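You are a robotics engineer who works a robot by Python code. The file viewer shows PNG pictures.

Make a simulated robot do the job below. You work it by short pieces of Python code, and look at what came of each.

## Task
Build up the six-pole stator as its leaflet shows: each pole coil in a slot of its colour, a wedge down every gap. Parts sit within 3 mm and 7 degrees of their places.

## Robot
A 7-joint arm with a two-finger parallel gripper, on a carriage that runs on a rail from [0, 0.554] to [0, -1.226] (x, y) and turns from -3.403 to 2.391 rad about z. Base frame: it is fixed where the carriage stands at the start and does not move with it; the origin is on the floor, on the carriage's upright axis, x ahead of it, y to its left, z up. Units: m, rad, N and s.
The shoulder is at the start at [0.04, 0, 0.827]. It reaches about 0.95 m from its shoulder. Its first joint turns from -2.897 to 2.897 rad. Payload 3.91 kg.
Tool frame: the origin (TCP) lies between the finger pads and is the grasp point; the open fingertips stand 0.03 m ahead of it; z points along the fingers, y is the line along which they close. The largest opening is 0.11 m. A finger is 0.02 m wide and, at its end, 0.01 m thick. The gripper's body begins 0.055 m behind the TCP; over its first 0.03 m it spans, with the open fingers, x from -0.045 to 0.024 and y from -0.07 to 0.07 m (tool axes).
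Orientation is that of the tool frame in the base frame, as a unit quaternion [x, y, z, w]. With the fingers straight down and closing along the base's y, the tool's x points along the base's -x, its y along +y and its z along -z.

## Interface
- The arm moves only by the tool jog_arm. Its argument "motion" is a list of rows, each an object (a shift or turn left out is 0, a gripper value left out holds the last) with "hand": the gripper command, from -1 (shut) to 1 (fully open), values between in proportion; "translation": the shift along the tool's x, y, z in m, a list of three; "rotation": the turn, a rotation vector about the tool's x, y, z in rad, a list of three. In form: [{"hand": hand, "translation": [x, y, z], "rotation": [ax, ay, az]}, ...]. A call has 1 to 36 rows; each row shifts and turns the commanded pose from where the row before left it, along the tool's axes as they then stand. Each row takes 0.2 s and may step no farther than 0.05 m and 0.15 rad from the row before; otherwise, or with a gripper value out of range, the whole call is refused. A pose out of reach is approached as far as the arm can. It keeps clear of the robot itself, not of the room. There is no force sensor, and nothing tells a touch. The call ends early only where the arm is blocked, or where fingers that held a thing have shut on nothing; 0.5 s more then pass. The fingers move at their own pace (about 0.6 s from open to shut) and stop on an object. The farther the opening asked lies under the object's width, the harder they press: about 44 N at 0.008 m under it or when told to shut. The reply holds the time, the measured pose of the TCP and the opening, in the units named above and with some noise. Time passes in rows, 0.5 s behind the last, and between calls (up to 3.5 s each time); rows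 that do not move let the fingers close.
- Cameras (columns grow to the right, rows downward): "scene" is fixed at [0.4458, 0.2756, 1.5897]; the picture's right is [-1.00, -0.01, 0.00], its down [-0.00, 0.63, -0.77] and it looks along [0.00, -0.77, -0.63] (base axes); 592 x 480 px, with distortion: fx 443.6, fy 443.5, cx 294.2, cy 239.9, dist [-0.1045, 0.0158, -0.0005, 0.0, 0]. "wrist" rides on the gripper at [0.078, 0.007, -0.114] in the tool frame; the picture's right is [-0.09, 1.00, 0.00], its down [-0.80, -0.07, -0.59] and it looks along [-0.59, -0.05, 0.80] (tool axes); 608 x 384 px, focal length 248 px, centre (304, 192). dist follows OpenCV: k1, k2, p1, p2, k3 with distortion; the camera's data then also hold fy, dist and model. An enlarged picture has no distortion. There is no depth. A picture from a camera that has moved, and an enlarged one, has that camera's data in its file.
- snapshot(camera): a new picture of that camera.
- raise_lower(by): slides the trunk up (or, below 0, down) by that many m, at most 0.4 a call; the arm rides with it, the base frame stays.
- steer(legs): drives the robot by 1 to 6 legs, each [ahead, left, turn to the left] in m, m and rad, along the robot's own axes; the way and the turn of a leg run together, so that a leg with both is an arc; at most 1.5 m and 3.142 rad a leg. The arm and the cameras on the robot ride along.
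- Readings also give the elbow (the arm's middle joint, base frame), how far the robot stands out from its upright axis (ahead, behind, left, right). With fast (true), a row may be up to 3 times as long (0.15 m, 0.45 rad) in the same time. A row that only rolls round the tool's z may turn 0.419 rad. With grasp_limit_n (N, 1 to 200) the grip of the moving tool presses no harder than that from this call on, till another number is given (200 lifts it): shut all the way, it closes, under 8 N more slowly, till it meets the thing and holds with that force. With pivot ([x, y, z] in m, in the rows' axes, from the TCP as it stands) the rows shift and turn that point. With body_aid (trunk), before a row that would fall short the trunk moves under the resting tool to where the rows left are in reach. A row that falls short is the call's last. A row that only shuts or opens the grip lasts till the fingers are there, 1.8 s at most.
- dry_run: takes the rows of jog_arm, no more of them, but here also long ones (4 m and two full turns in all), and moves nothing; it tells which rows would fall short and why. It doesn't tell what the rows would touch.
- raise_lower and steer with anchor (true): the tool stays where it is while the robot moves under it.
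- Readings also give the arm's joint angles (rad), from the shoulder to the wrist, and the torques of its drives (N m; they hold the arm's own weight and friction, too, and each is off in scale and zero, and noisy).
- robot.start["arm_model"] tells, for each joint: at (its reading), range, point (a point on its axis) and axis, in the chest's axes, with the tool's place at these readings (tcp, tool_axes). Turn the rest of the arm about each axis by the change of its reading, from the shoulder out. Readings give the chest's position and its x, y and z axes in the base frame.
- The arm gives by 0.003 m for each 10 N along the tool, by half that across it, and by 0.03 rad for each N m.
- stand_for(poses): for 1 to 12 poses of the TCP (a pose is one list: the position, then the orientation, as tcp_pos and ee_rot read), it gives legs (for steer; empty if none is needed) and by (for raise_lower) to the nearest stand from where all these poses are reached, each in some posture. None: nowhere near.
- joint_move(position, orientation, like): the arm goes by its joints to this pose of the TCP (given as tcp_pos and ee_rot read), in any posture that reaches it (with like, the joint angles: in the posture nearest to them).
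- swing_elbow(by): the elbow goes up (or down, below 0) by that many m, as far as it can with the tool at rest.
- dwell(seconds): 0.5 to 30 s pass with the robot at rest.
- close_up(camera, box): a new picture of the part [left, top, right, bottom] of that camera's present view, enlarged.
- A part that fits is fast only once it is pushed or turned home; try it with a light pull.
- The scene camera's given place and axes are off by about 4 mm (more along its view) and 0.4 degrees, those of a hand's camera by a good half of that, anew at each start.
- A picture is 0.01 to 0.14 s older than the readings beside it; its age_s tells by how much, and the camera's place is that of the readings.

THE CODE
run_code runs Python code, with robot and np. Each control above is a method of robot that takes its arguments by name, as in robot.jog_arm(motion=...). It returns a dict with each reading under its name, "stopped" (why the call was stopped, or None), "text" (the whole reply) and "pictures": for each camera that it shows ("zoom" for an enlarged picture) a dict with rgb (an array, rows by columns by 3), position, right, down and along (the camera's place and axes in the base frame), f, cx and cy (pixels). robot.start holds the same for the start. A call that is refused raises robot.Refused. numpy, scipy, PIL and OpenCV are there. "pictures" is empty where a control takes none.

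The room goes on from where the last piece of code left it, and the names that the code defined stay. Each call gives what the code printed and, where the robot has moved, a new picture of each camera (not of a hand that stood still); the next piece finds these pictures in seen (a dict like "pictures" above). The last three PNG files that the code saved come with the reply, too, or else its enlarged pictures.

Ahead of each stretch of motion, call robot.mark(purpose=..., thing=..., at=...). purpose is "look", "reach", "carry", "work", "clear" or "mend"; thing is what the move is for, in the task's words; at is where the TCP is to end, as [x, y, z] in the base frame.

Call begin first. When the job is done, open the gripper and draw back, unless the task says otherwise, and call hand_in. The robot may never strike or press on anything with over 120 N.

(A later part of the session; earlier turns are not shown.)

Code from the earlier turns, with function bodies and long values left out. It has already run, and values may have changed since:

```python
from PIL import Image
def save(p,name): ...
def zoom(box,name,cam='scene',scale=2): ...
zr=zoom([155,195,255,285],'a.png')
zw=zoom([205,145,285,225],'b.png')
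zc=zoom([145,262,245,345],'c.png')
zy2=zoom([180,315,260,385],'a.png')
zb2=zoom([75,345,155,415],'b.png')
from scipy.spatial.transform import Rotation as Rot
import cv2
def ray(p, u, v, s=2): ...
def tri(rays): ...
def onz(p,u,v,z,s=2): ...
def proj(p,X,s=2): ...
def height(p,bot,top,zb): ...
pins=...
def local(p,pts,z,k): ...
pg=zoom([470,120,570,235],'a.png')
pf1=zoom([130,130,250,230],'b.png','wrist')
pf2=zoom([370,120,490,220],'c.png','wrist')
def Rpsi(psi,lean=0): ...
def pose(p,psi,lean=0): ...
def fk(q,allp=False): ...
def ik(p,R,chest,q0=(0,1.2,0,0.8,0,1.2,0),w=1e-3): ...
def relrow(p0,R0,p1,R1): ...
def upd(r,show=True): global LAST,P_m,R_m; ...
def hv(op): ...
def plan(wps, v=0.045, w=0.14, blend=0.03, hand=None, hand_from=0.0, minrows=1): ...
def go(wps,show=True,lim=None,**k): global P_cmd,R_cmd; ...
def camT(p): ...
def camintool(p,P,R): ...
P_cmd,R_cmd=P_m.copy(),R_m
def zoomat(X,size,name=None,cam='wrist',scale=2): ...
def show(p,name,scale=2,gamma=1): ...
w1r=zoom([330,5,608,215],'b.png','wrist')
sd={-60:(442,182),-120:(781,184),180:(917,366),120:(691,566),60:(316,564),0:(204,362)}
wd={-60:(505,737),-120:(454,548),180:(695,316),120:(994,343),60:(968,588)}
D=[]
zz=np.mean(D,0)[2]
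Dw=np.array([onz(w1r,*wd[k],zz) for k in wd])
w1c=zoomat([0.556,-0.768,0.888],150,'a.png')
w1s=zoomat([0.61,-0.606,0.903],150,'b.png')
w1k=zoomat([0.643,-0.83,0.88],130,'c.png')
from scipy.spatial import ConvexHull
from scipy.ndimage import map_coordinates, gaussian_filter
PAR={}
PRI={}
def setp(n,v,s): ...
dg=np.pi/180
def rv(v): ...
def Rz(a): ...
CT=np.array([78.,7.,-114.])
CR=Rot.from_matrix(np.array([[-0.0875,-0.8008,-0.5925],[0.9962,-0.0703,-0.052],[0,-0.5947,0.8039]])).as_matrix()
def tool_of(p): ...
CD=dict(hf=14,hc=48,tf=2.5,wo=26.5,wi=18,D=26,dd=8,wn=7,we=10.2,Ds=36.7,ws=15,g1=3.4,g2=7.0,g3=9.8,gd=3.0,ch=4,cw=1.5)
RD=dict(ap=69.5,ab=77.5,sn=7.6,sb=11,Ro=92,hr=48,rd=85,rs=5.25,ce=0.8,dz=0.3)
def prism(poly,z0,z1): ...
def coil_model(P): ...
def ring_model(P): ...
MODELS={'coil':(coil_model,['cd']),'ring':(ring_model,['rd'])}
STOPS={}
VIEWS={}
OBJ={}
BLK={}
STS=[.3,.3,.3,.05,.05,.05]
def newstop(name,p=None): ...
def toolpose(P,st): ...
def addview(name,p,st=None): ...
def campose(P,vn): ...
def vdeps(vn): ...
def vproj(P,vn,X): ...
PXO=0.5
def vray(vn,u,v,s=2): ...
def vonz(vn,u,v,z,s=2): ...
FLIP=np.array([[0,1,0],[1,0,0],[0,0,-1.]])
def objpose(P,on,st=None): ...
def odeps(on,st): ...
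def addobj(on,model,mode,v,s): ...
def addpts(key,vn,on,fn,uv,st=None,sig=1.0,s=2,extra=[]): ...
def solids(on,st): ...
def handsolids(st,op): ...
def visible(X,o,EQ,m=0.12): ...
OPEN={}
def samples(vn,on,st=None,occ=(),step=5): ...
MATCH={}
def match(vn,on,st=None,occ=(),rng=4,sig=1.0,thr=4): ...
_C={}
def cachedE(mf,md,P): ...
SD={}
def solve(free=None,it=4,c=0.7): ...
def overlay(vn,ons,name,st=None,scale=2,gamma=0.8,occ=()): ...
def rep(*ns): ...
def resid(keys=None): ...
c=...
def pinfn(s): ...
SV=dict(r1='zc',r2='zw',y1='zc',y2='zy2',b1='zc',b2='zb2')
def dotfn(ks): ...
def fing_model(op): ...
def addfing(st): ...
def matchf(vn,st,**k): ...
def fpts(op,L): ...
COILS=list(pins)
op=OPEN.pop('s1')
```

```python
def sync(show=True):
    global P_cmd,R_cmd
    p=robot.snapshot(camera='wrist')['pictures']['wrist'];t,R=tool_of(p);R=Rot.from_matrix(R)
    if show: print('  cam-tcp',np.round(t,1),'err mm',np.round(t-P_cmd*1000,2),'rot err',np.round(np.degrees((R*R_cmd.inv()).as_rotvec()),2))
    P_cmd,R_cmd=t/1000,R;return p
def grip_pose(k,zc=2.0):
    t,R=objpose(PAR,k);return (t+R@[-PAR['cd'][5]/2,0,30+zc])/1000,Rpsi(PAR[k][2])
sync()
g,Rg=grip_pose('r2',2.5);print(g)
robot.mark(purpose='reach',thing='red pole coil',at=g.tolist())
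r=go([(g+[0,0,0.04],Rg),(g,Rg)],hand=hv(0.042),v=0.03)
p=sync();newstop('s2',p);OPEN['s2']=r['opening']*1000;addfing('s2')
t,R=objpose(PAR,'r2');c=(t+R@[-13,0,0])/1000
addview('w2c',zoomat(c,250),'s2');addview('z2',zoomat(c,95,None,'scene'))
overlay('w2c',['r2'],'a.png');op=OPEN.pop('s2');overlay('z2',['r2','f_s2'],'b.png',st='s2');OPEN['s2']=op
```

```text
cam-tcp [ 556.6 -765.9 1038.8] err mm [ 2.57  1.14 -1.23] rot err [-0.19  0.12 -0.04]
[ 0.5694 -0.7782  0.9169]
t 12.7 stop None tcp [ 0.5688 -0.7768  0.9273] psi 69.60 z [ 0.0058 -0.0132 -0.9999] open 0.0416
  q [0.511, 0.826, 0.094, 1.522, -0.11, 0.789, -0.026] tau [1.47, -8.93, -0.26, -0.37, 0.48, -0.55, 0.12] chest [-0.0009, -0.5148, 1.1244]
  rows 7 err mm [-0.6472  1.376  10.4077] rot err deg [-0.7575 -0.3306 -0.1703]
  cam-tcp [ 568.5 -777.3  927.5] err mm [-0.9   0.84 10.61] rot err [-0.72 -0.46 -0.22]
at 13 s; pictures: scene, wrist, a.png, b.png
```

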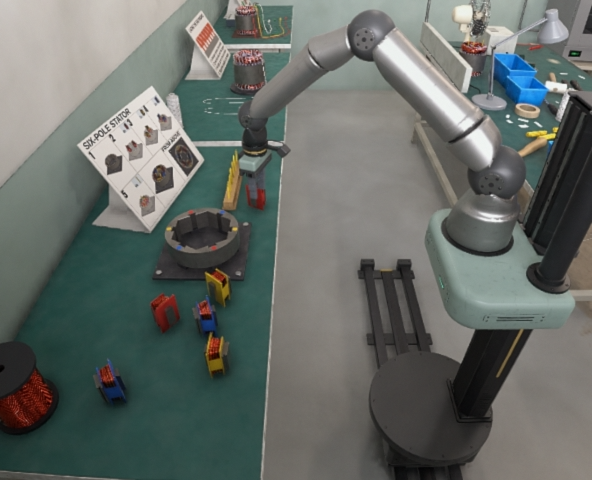

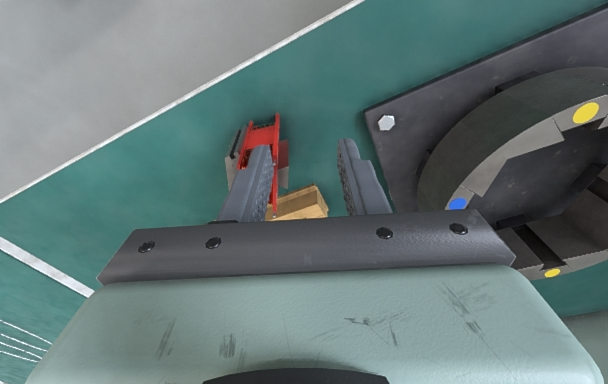

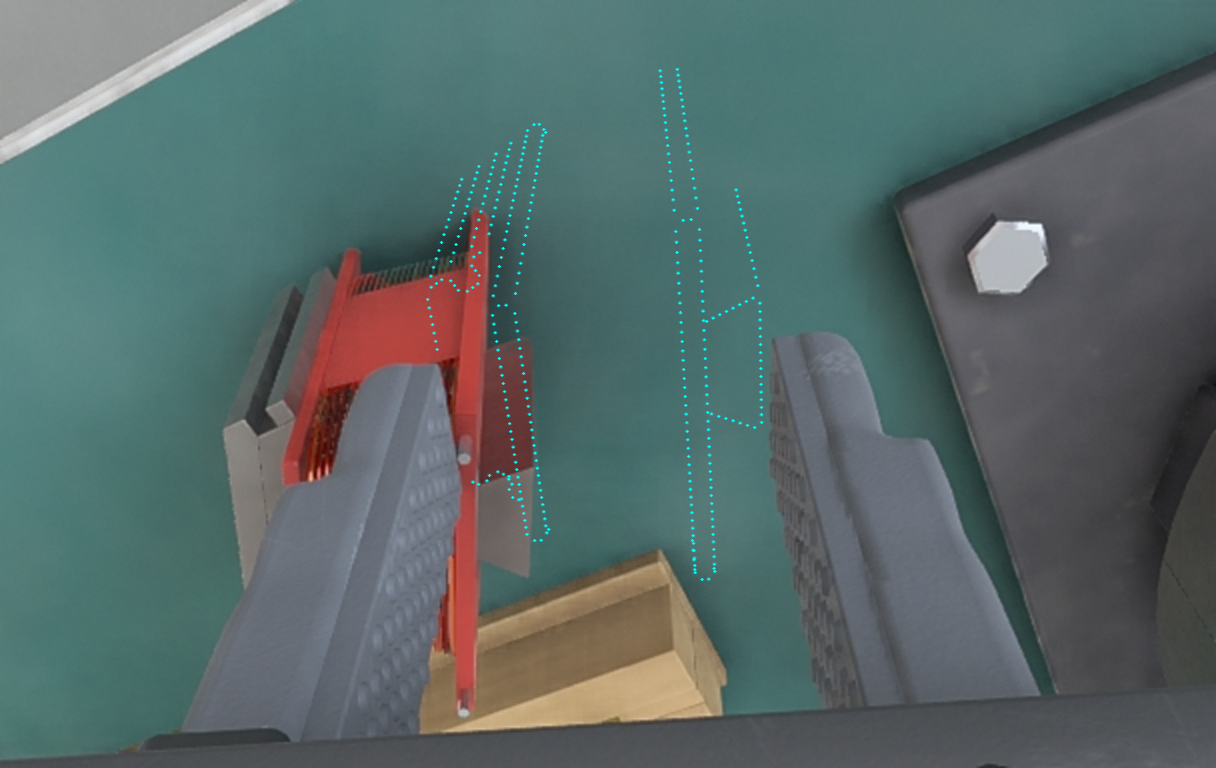

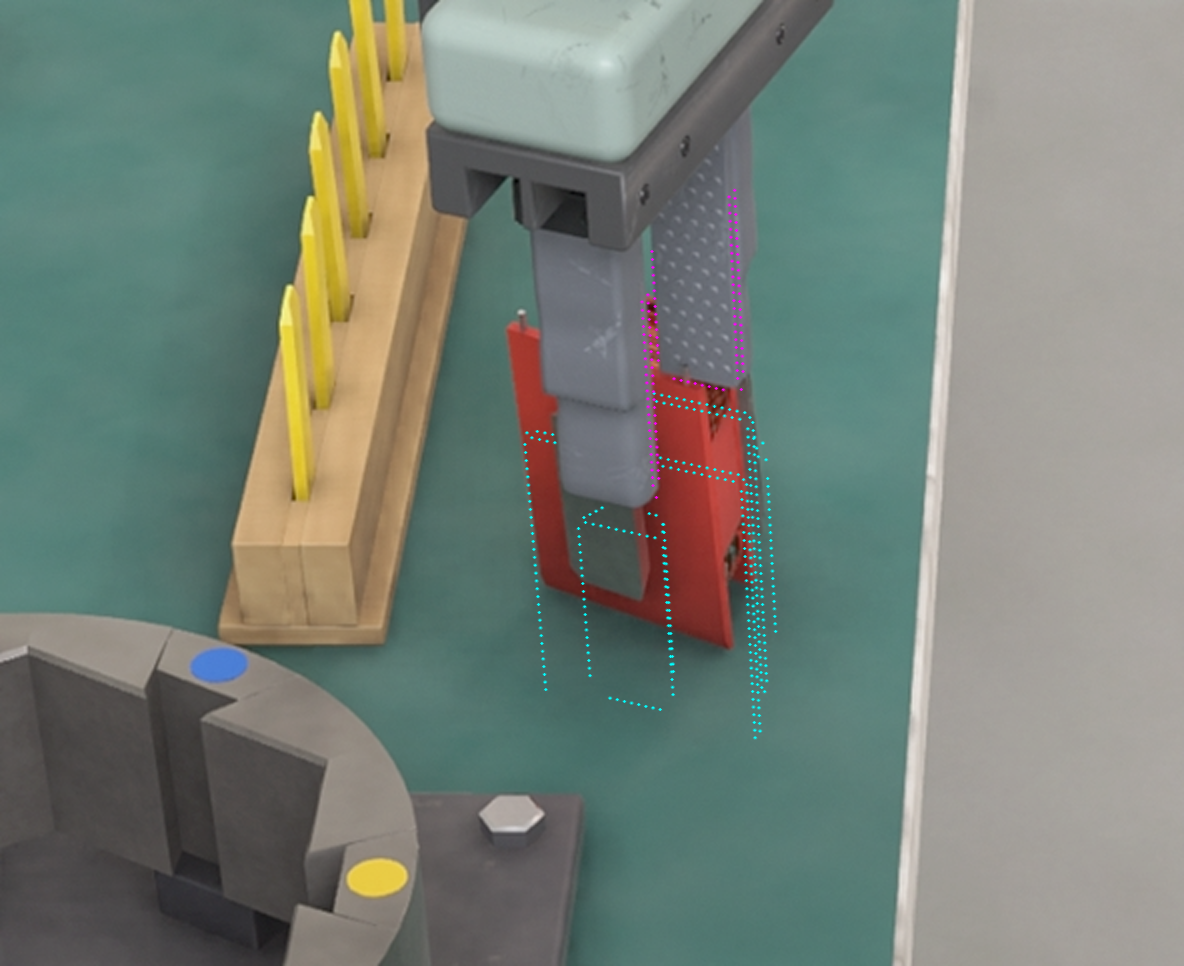

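```python
addobj('r2b','coil','table',PAR['r2']+[5,-40,0],[30,30,15])
addpts('pinw2','w2c','r2b',pinfn(1),[(464,458),(463,713)],extra=['pin'])
solve(['r2b'],it=5);rep('r2b')
for rng in (6,3,2):
    match('w2c','r2b',rng=rng);match('z2','r2b','s2',rng=rng);solve(['r2b'])
rep('r2','r2b');resid([('w2c','r2b'),('z2','r2b')])
addview('w2r',zoom([360,40,608,290],'c.png','wrist'),'s2')
overlay('w2c',['r2b'],'a.png');overlay('w2r',['ring'],'b.png')
addview('z2c',zoom([80,255,250,415],'c.png'));overlay('z2c',['r1','y1','y2','b1','b2'],'c.png');
```

```text
r2b [ 584.42 -806.84   60.38] +- [0.23 0.22 0.51]
r2 [ 574.06 -765.65   69.78] +- [0.34 0.34 0.1 ]
r2b [ 584.1  -806.9    60.14] +- [0.05 0.06 0.13]
('w2c', 'r2b') 142 med 0.85; ('z2', 'r2b') 160 med 1.07;
at 13 s; pictures: a.png, b.png, c.png
```

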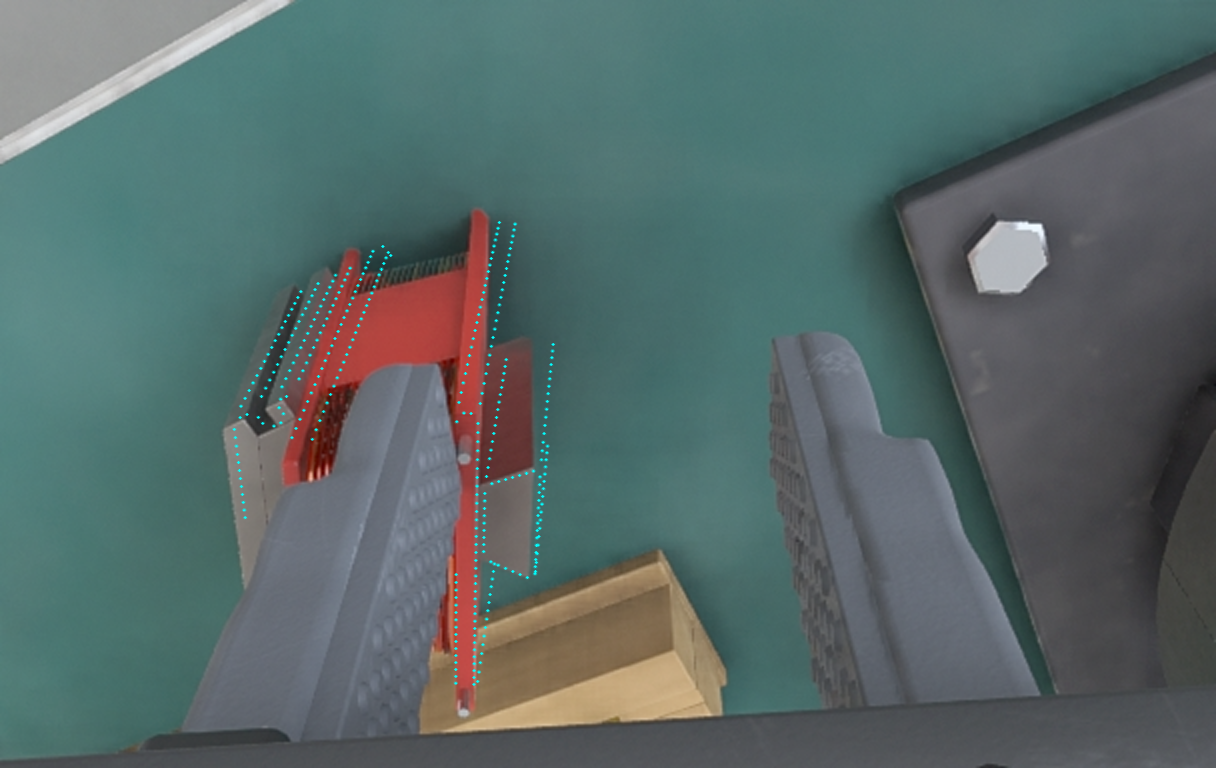

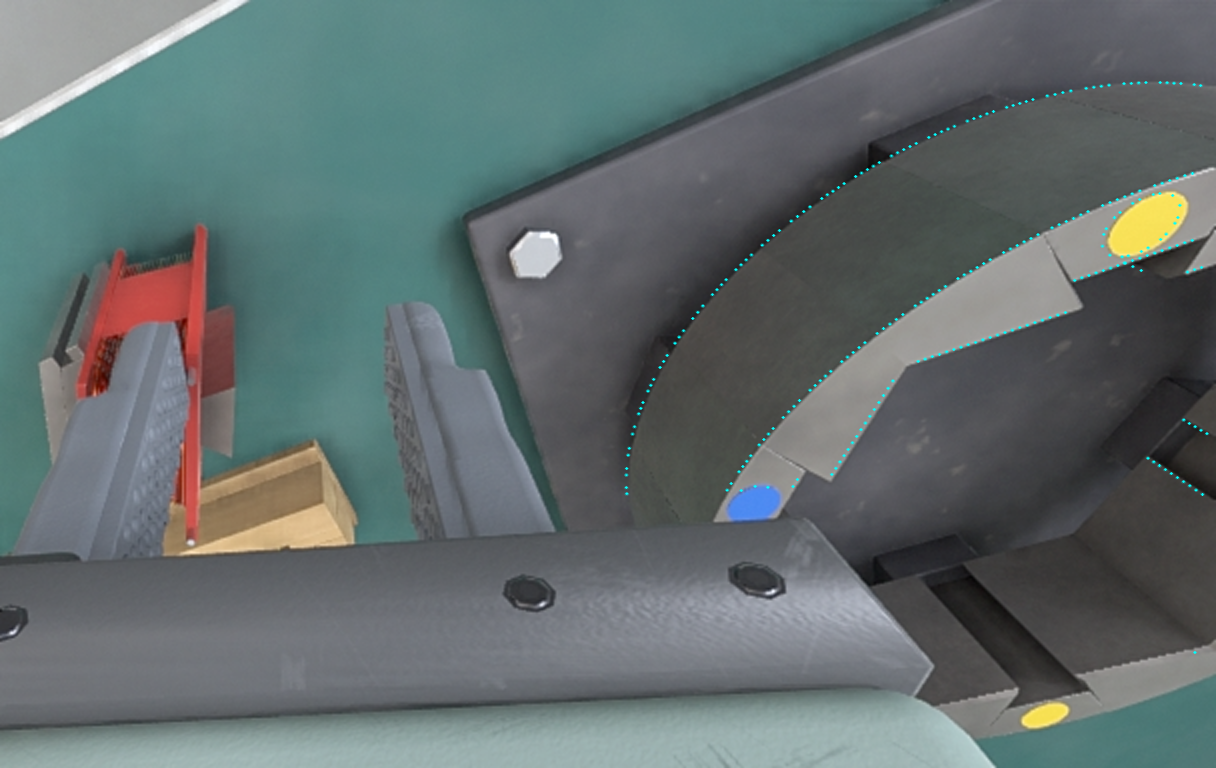

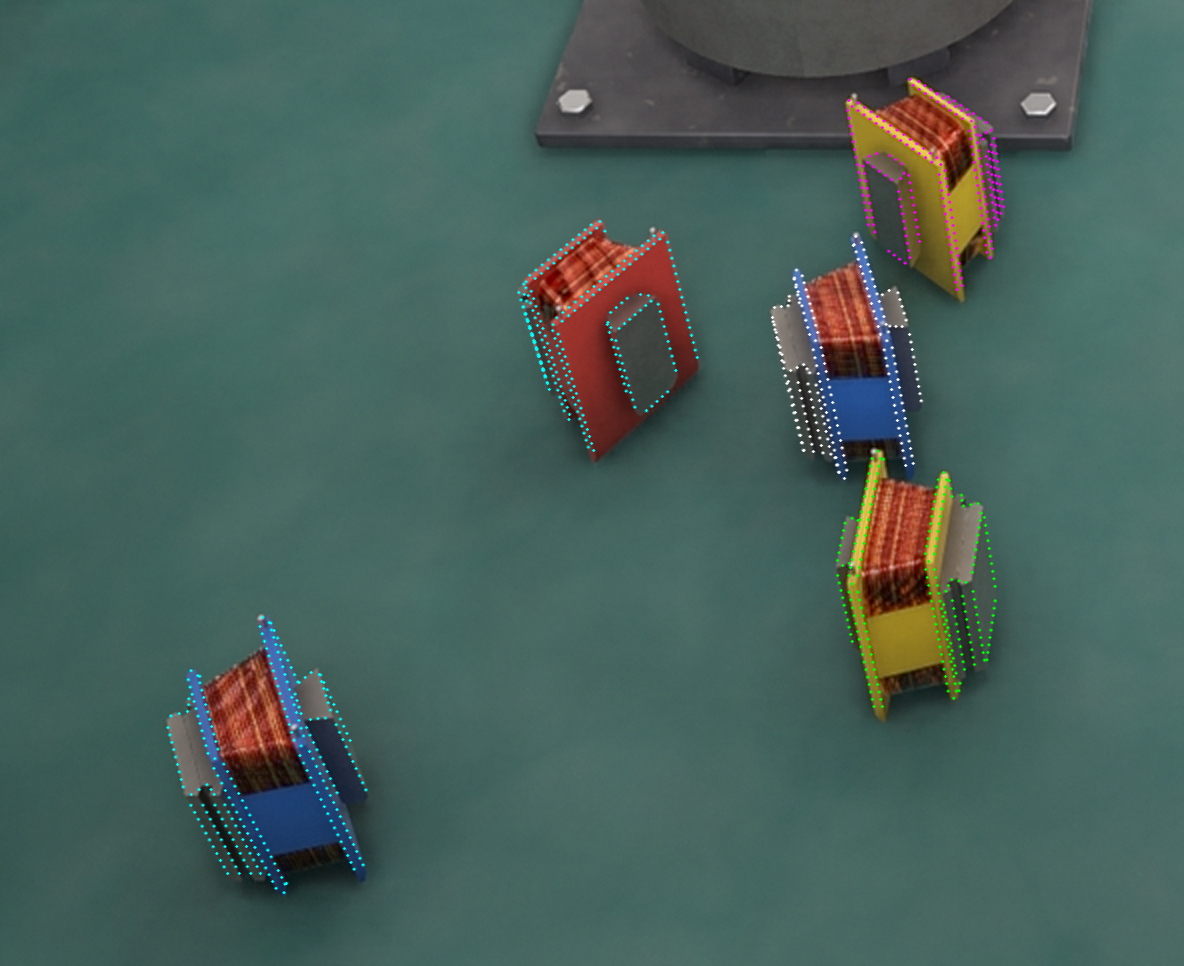

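```python
for k in ('pinw2',('w2c','r2b'),('z2','r2b')): BLK.pop(k,None);MATCH.pop(k,None)
tgt=P_cmd+[0,0,0.028]
robot.mark(purpose='mend',thing='red pole coil',at=tgt.tolist())
r=go([(tgt,R_cmd)],v=0.015)
def stop(name):
    p=sync();newstop(name,p);OPEN[name]=LAST['opening']*1000;addfing(name)
stop('s3')
t,R=objpose(PAR,'r2b');c=(t+R@[-13,0,-10])/1000
addview('w3c',zoomat(c,200),'s3');addview('z3',zoomat(c,95,None,'scene'))
addview('w3r',zoom([360,40,608,230],'c.png','wrist'),'s3')
for rng in (10,6,3,2):
    match('w3c','r2b',rng=rng);match('z3','r2b','s3',rng=rng);solve(['r2b'],c=rng/3)
rep('r2b');resid([('w3c','r2b'),('z3','r2b')])
overlay('w3c',['r2b'],'a.png');overlay('z3',['r2b'],'b.png',st='s3');overlay('w3r',['ring'],'c.png');
```

```text
t 13.8 stop None tcp [ 0.5675 -0.7786  0.9447] psi 69.61 z [ 0.002  -0.0004 -1.    ] open 0.0417
  q [0.522, 0.798, 0.103, 1.515, -0.098, 0.833, -0.038] tau [1.21, -21.85, 0.28, -6.93, 0.16, -0.08, 0.01] chest [-0.0014, -0.5151, 1.1254]
  rows 3 err mm [ -1.0435  -1.2637 -10.8003] rot err deg [0.7001 0.3438 0.0542]
  cam-tcp [ 569.2 -779.5  945.5] err mm [  0.63  -2.19 -10.04] rot err [0.79 0.38 0.12]
r2b [ 582.45 -805.64   62.7 ] +- [0.05 0.07 0.15]
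('w3c', 'r2b') 90 med 0.62; ('z3', 'r2b') 148 med 0.80;
at 14 s; pictures: scene, wrist, a.png, b.png, c.png
```

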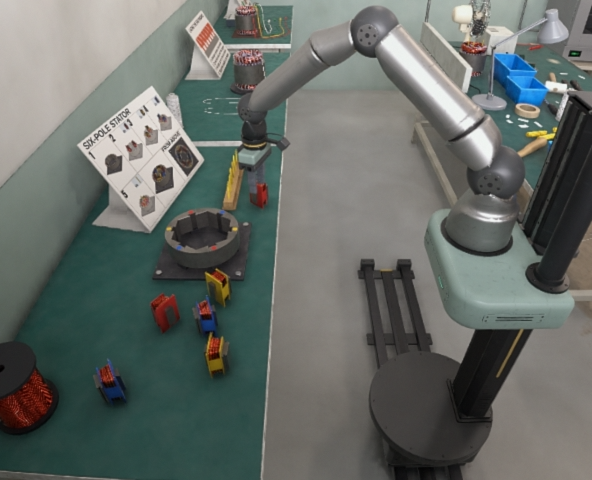

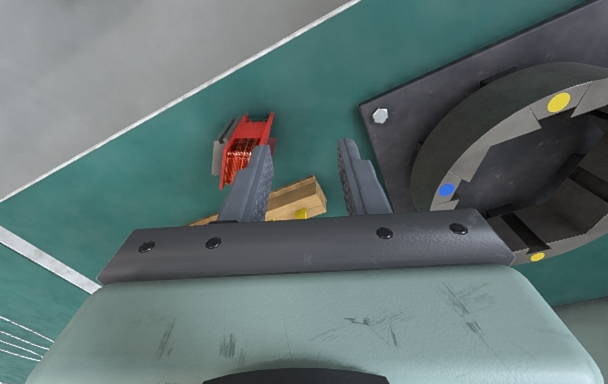

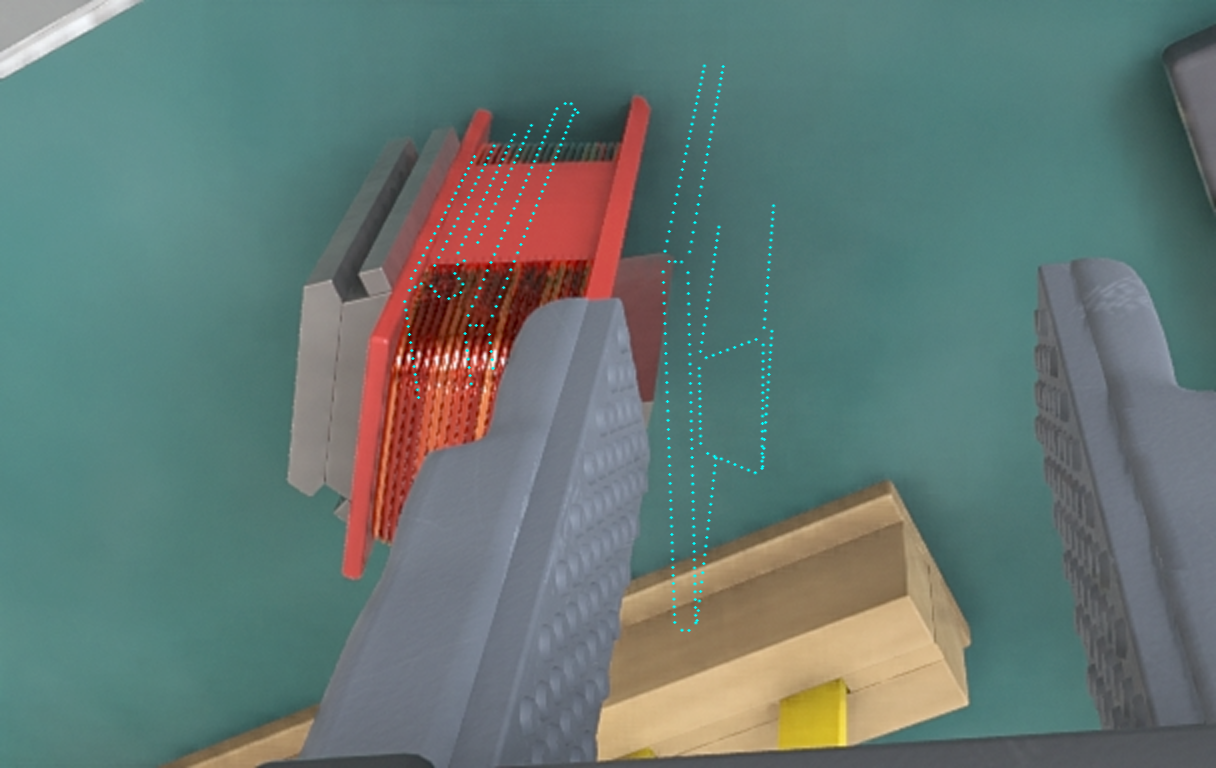

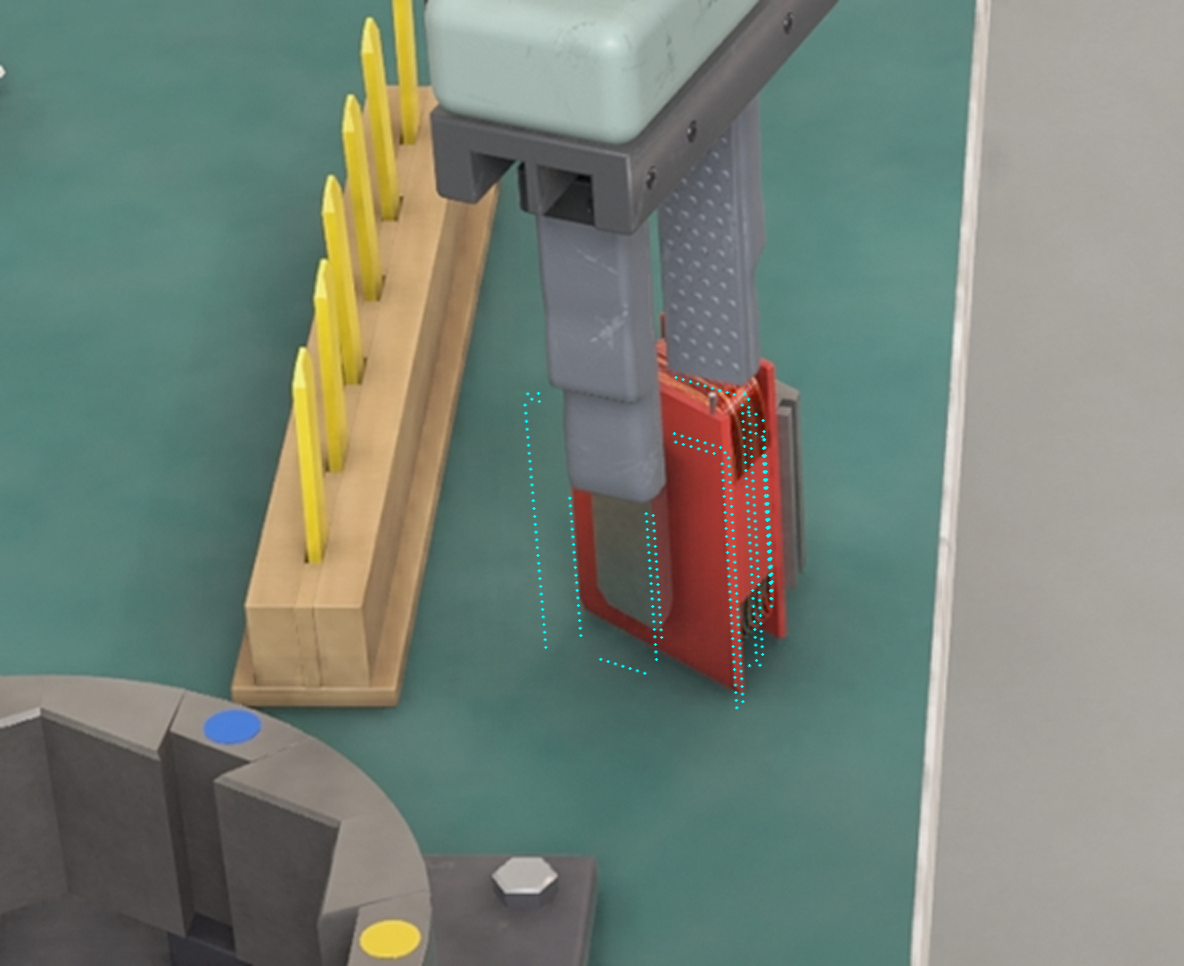

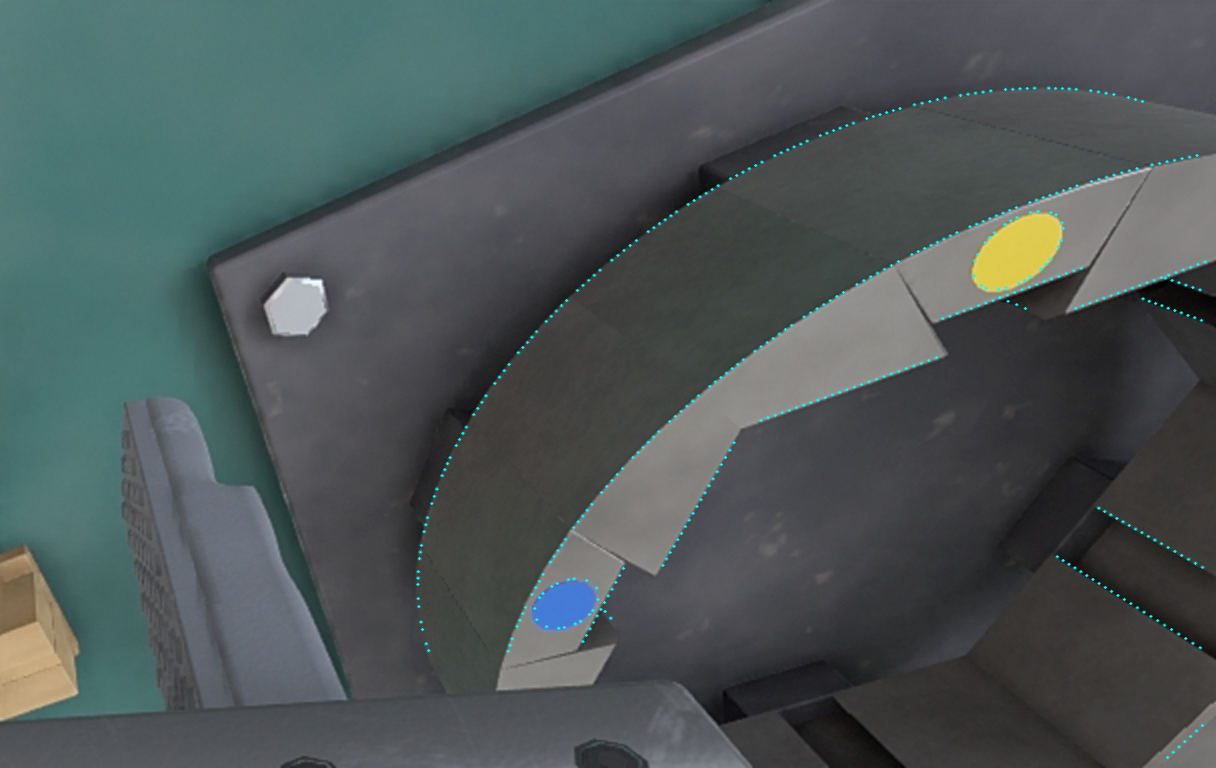

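```python
def drop(*keys):
    for k in keys: BLK.pop(k,None);MATCH.pop(k,None)
drop(('w3c','r2b'),('z3','r2b'))
addpts('tmp','w3c','r2b',lambda P:[[-37.4,15.1,0],[-37.4,-15.1,0]],[(304,286),(288,484)])
solve(['r2b'],it=6);rep('r2b');drop('tmp')
for rng in (6,3,2):
    match('w3c','r2b',rng=rng);match('z3','r2b','s3',rng=rng);match('w3r','ring',rng=rng);match('z3','ring','s3',rng=rng);solve(['r2b','st_s3'],c=rng/3)
PRI['fd'][1][1]=1.0;PRI['fd'][0][2]=0.8
for rng in (5,3):
    for v,s in (('pf1','s0'),('pf2','s0'),('pg','s0'),('w1f','s1'),('z1f','s1'),('z3','s3'),('w3c','s3')): matchf(v,s,rng=rng,sig=2)
    solve(it=3)
rep('sc','wc','ring','zt','r2b','fd','st_s0','st_s1','st_s3');resid()
addview('z3b',zoomat(c,95,None,'scene'))
overlay('w3c',['r2b'],'a.png');overlay('z3b',['r2b'],'b.png',st='s3');
```

```text
r2b [ 581.78 -824.55   49.21] +- [0.37 0.37 0.68]
sc [-3.69 -3.82 -3.89 -0.17 -0.46 -0.09] +- [1.16 1.01 1.01 0.04 0.05 0.04]
wc [-0.41  1.27 -0.97 -0.01  0.02 -0.11] +- [0.15 0.58 0.77 0.05 0.05 0.04]
ring [ 701.44 -616.21  894.83   -0.01   -0.05   -0.02] +- [0.34 0.27 0.98 0.04 0.04 0.06]
zt [821.06] +- [1.03]
r2b [ 580.47 -823.32   50.02] +- [0.25 0.28 0.13]
fd [10.12 30.27  1.09  3.05] +- [0.04 0.94 0.04 0.04]
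st_s0 [-0.07 -0.    0.04 -0.    0.   -0.01] +- [0.29 0.29 0.28 0.05 0.05 0.05]
st_s1 [ 0.19 -0.21  0.07  0.04  0.01  0.02] +- [0.21 0.22 0.23 0.04 0.04 0.04]
st_s3 [-0.13  0.22 -0.12  0.01 -0.07 -0.03] +- [0.22 0.23 0.23 0.04 0.04 0.04]
pinr1 4 med 0.37; pinr2 4 med 0.07; piny1 4 med 0.12; piny2 4 med 0.14; pinb1 4 med 0.13; pinb2 4 med 0.09; pinw 4 med 0.38; d1 12 med 0.08; d2 10 med 0.25; f1 4 med 0.33; f2 4 med 0.03; f3 4 med 0.11; ('zc', 'r1') 376 med 0.16; ('zw', 'r2') 290 med 0.22; ('zc', 'y1') 361 med 0.18; ('zy2', 'y2') 425 med 0.21; ('zc', 'b1') 343 med 0.24; ('zb2', 'b2') 441 med 0.20; ('w1c', 'r2') 367 med 0.30; ('zr', 'ring') 568 med 0.13; ('w1r', 'ring') 382 med 0.15; ('w1s', 'ring') 439 med 0.14; ('pf1', 'f_s0') 131 med 0.15; ('pf2', 'f_s0') 123 med 0.11; ('pg', 'f_s0') 52 med 0.13; ('w1f', 'f_s1') 214 med 0.15; ('z1f', 'f_s1') 110 med 0.18; ('w3c', 'r2b') 227 med 0.98; ('z3', 'r2b') 232 med 0.68; ('w3r', 'ring') 327 med 0.19; ('z3', 'ring') 149 med 0.16; ('z3', 'f_s3') 102 med 0.33; ('w3c', 'f_s3') 210 med 0.34;
at 14 s; pictures: a.png, b.png
```

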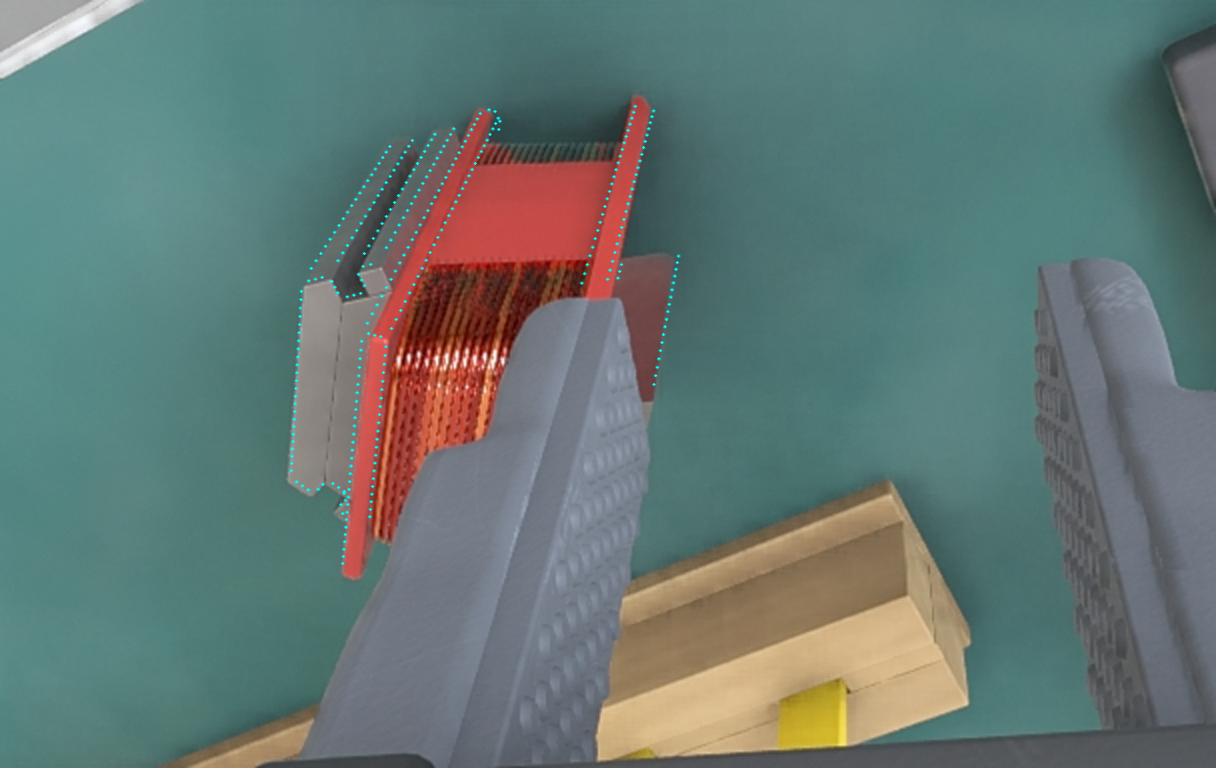

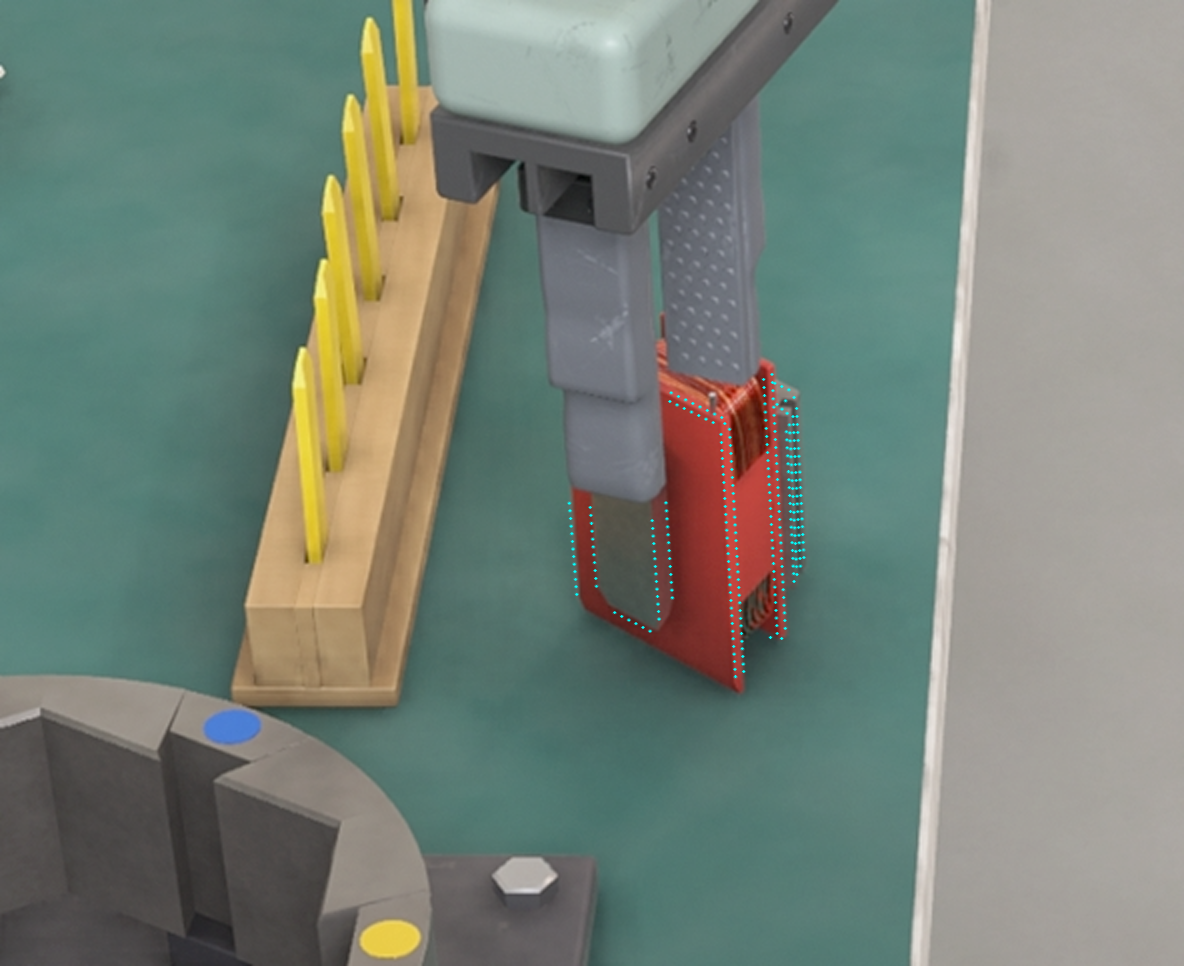

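```python
drop(('w3c','r2b'),('z3','r2b'));PRI['fd'][1][1]=0.3;solve(it=2)
g,Rg=grip_pose('r2b',2.0);print(g)
robot.mark(purpose='reach',thing='red pole coil',at=g.tolist())
r=go([(g+[0,0,0.024],Rg)],v=0.03,hand=hv(0.046))
stop('s4')
def lookcoil(k,st,size=220,free=None,rngs=(8,5,3,2),dz=-10,occ=()):
    t,R=objpose(PAR,k,st);c=(t+R@[-13,0,dz])/1000
    addview('w'+st,zoomat(c,size),st);addview('z'+st,zoomat(c,95,None,'scene'))
    for rng in rngs:
        match('w'+st,k,rng=rng,occ=occ);match('z'+st,k,st,rng=rng,occ=occ);solve([k]+(['st_'+st] if rng<5 else []),c=rng/3)
    rep(k,'st_'+st);resid([('w'+st,k),('z'+st,k)])
    overlay('w'+st,[k],'a.png',occ=occ);overlay('z'+st,[k],'b.png',st=st,occ=occ)
lookcoil('r2b','s4')
```

```text
[ 0.5744 -0.8182  0.9166]
t 14.9 stop None tcp [ 0.5738 -0.8171  0.9405] psi 69.61 z [ 0.0023  0.0016 -1.    ] open 0.0459
  q [0.569, 0.857, 0.101, 1.407, -0.094, 0.881, -0.096] tau [0.27, -23.2, -0.11, -6.45, -0.02, -0.3, 0.14] chest [-0.0015, -0.515, 1.1255]
  rows 3 err mm [-0.6434  1.0863 -0.1307] rot err deg [ 0.0927 -0.133  -0.1703]
  cam-tcp [ 575.5 -819.3  940.9] err mm [ 1.06 -1.08  0.26] rot err [ 0.13 -0.21 -0.15]
r2b [ 579.26 -805.86   69.17] +- [0.07 0.18 0.14]
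st_s4 [ 0.14 -0.12  0.07  0.   -0.01  0.  ] +- [0.13 0.19 0.25 0.05 0.05 0.05]
('ws4', 'r2b') 144 med 0.58; ('zs4', 'r2b') 121 med 0.77;
at 15 s; pictures: scene, wrist, a.png, b.png
```

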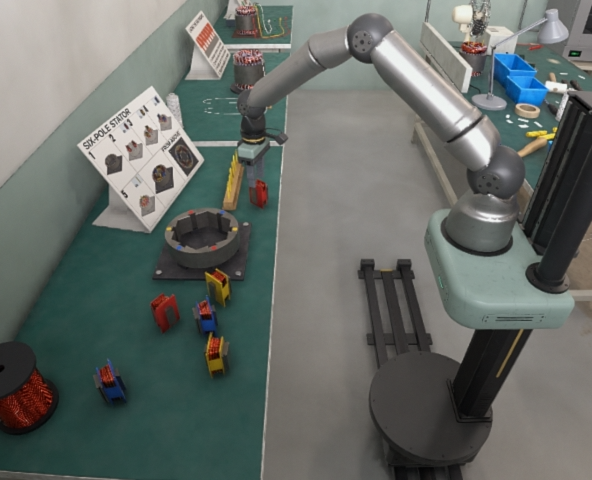

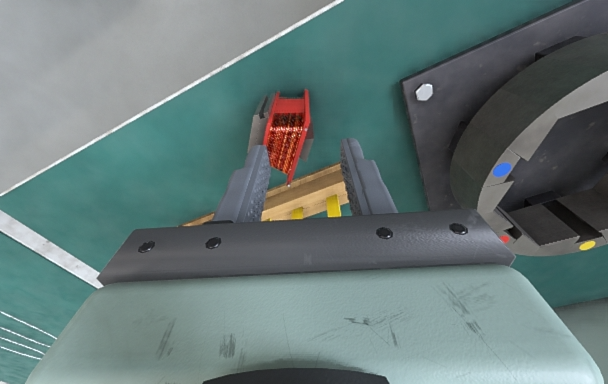

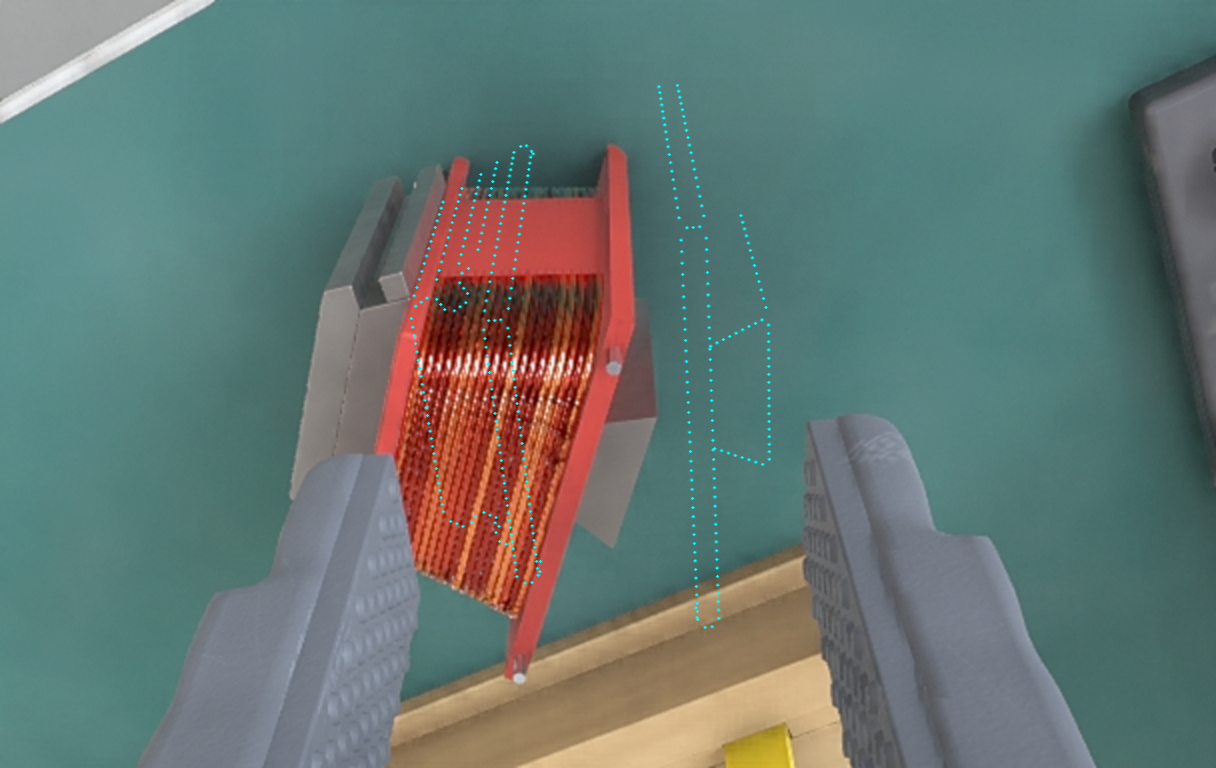

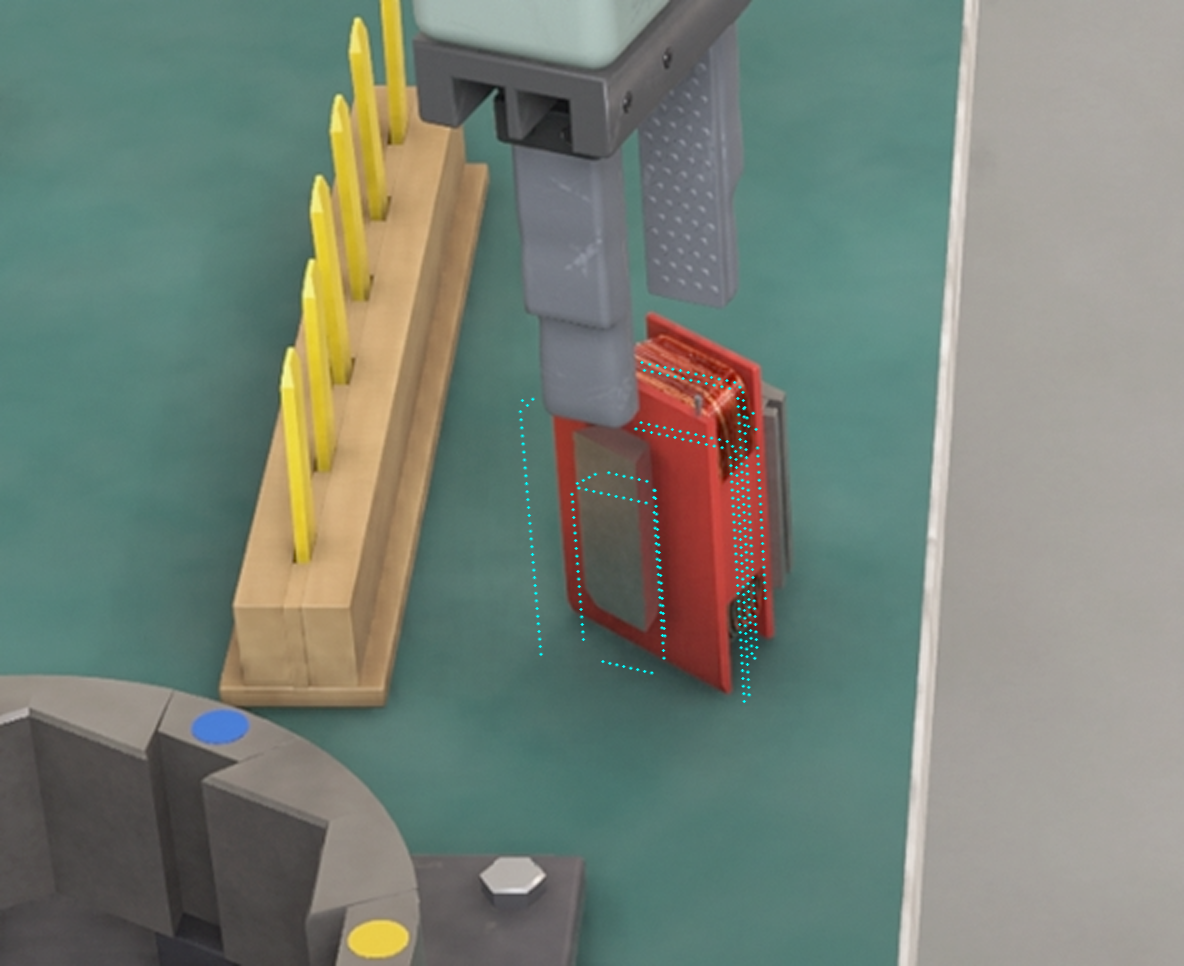

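```python
addobj('r2b','coil','free',[580.5,-823.3,884.7,0,0,50],[30,30,30,5,5,15])
lookcoil('r2b','s4',rngs=(8,5,3,2,2))
addview('w4r',zoom([380,20,608,230],'c.png','wrist'),'s4')
for rng in (3,2):
    match('w4r','ring',rng=rng);match('zs4','ring','s4',rng=rng);matchf('zs4','s4',rng=rng,sig=2);matchf('ws4','s4',rng=rng,sig=2);solve(['st_s4','r2b'])
rep('r2b','st_s4','zt');overlay('w4r',['ring'],'c.png');
```

```text
r2b [ 580.67 -825.65  884.02    0.11   -0.     48.67] +- [0.06 0.28 0.19 0.11 0.1  0.09]
st_s4 [-0.32  0.31 -0.59  0.01  0.01 -0.  ] +- [0.09 0.26 0.21 0.05 0.05 0.05]
('ws4', 'r2b') 273 med 0.24; ('zs4', 'r2b') 290 med 0.20; 
r2b [ 580.6  -825.07  884.37    0.08   -0.01   48.73] +- [0.05 0.12 0.1  0.11 0.09 0.08]
st_s4 [-0.39  0.89 -0.22  0.02  0.04  0.08] +- [0.07 0.13 0.11 0.04 0.04 0.02]
zt [820.72] +- [0.53]
at 15 s; pictures: a.png, b.png, c.png
```

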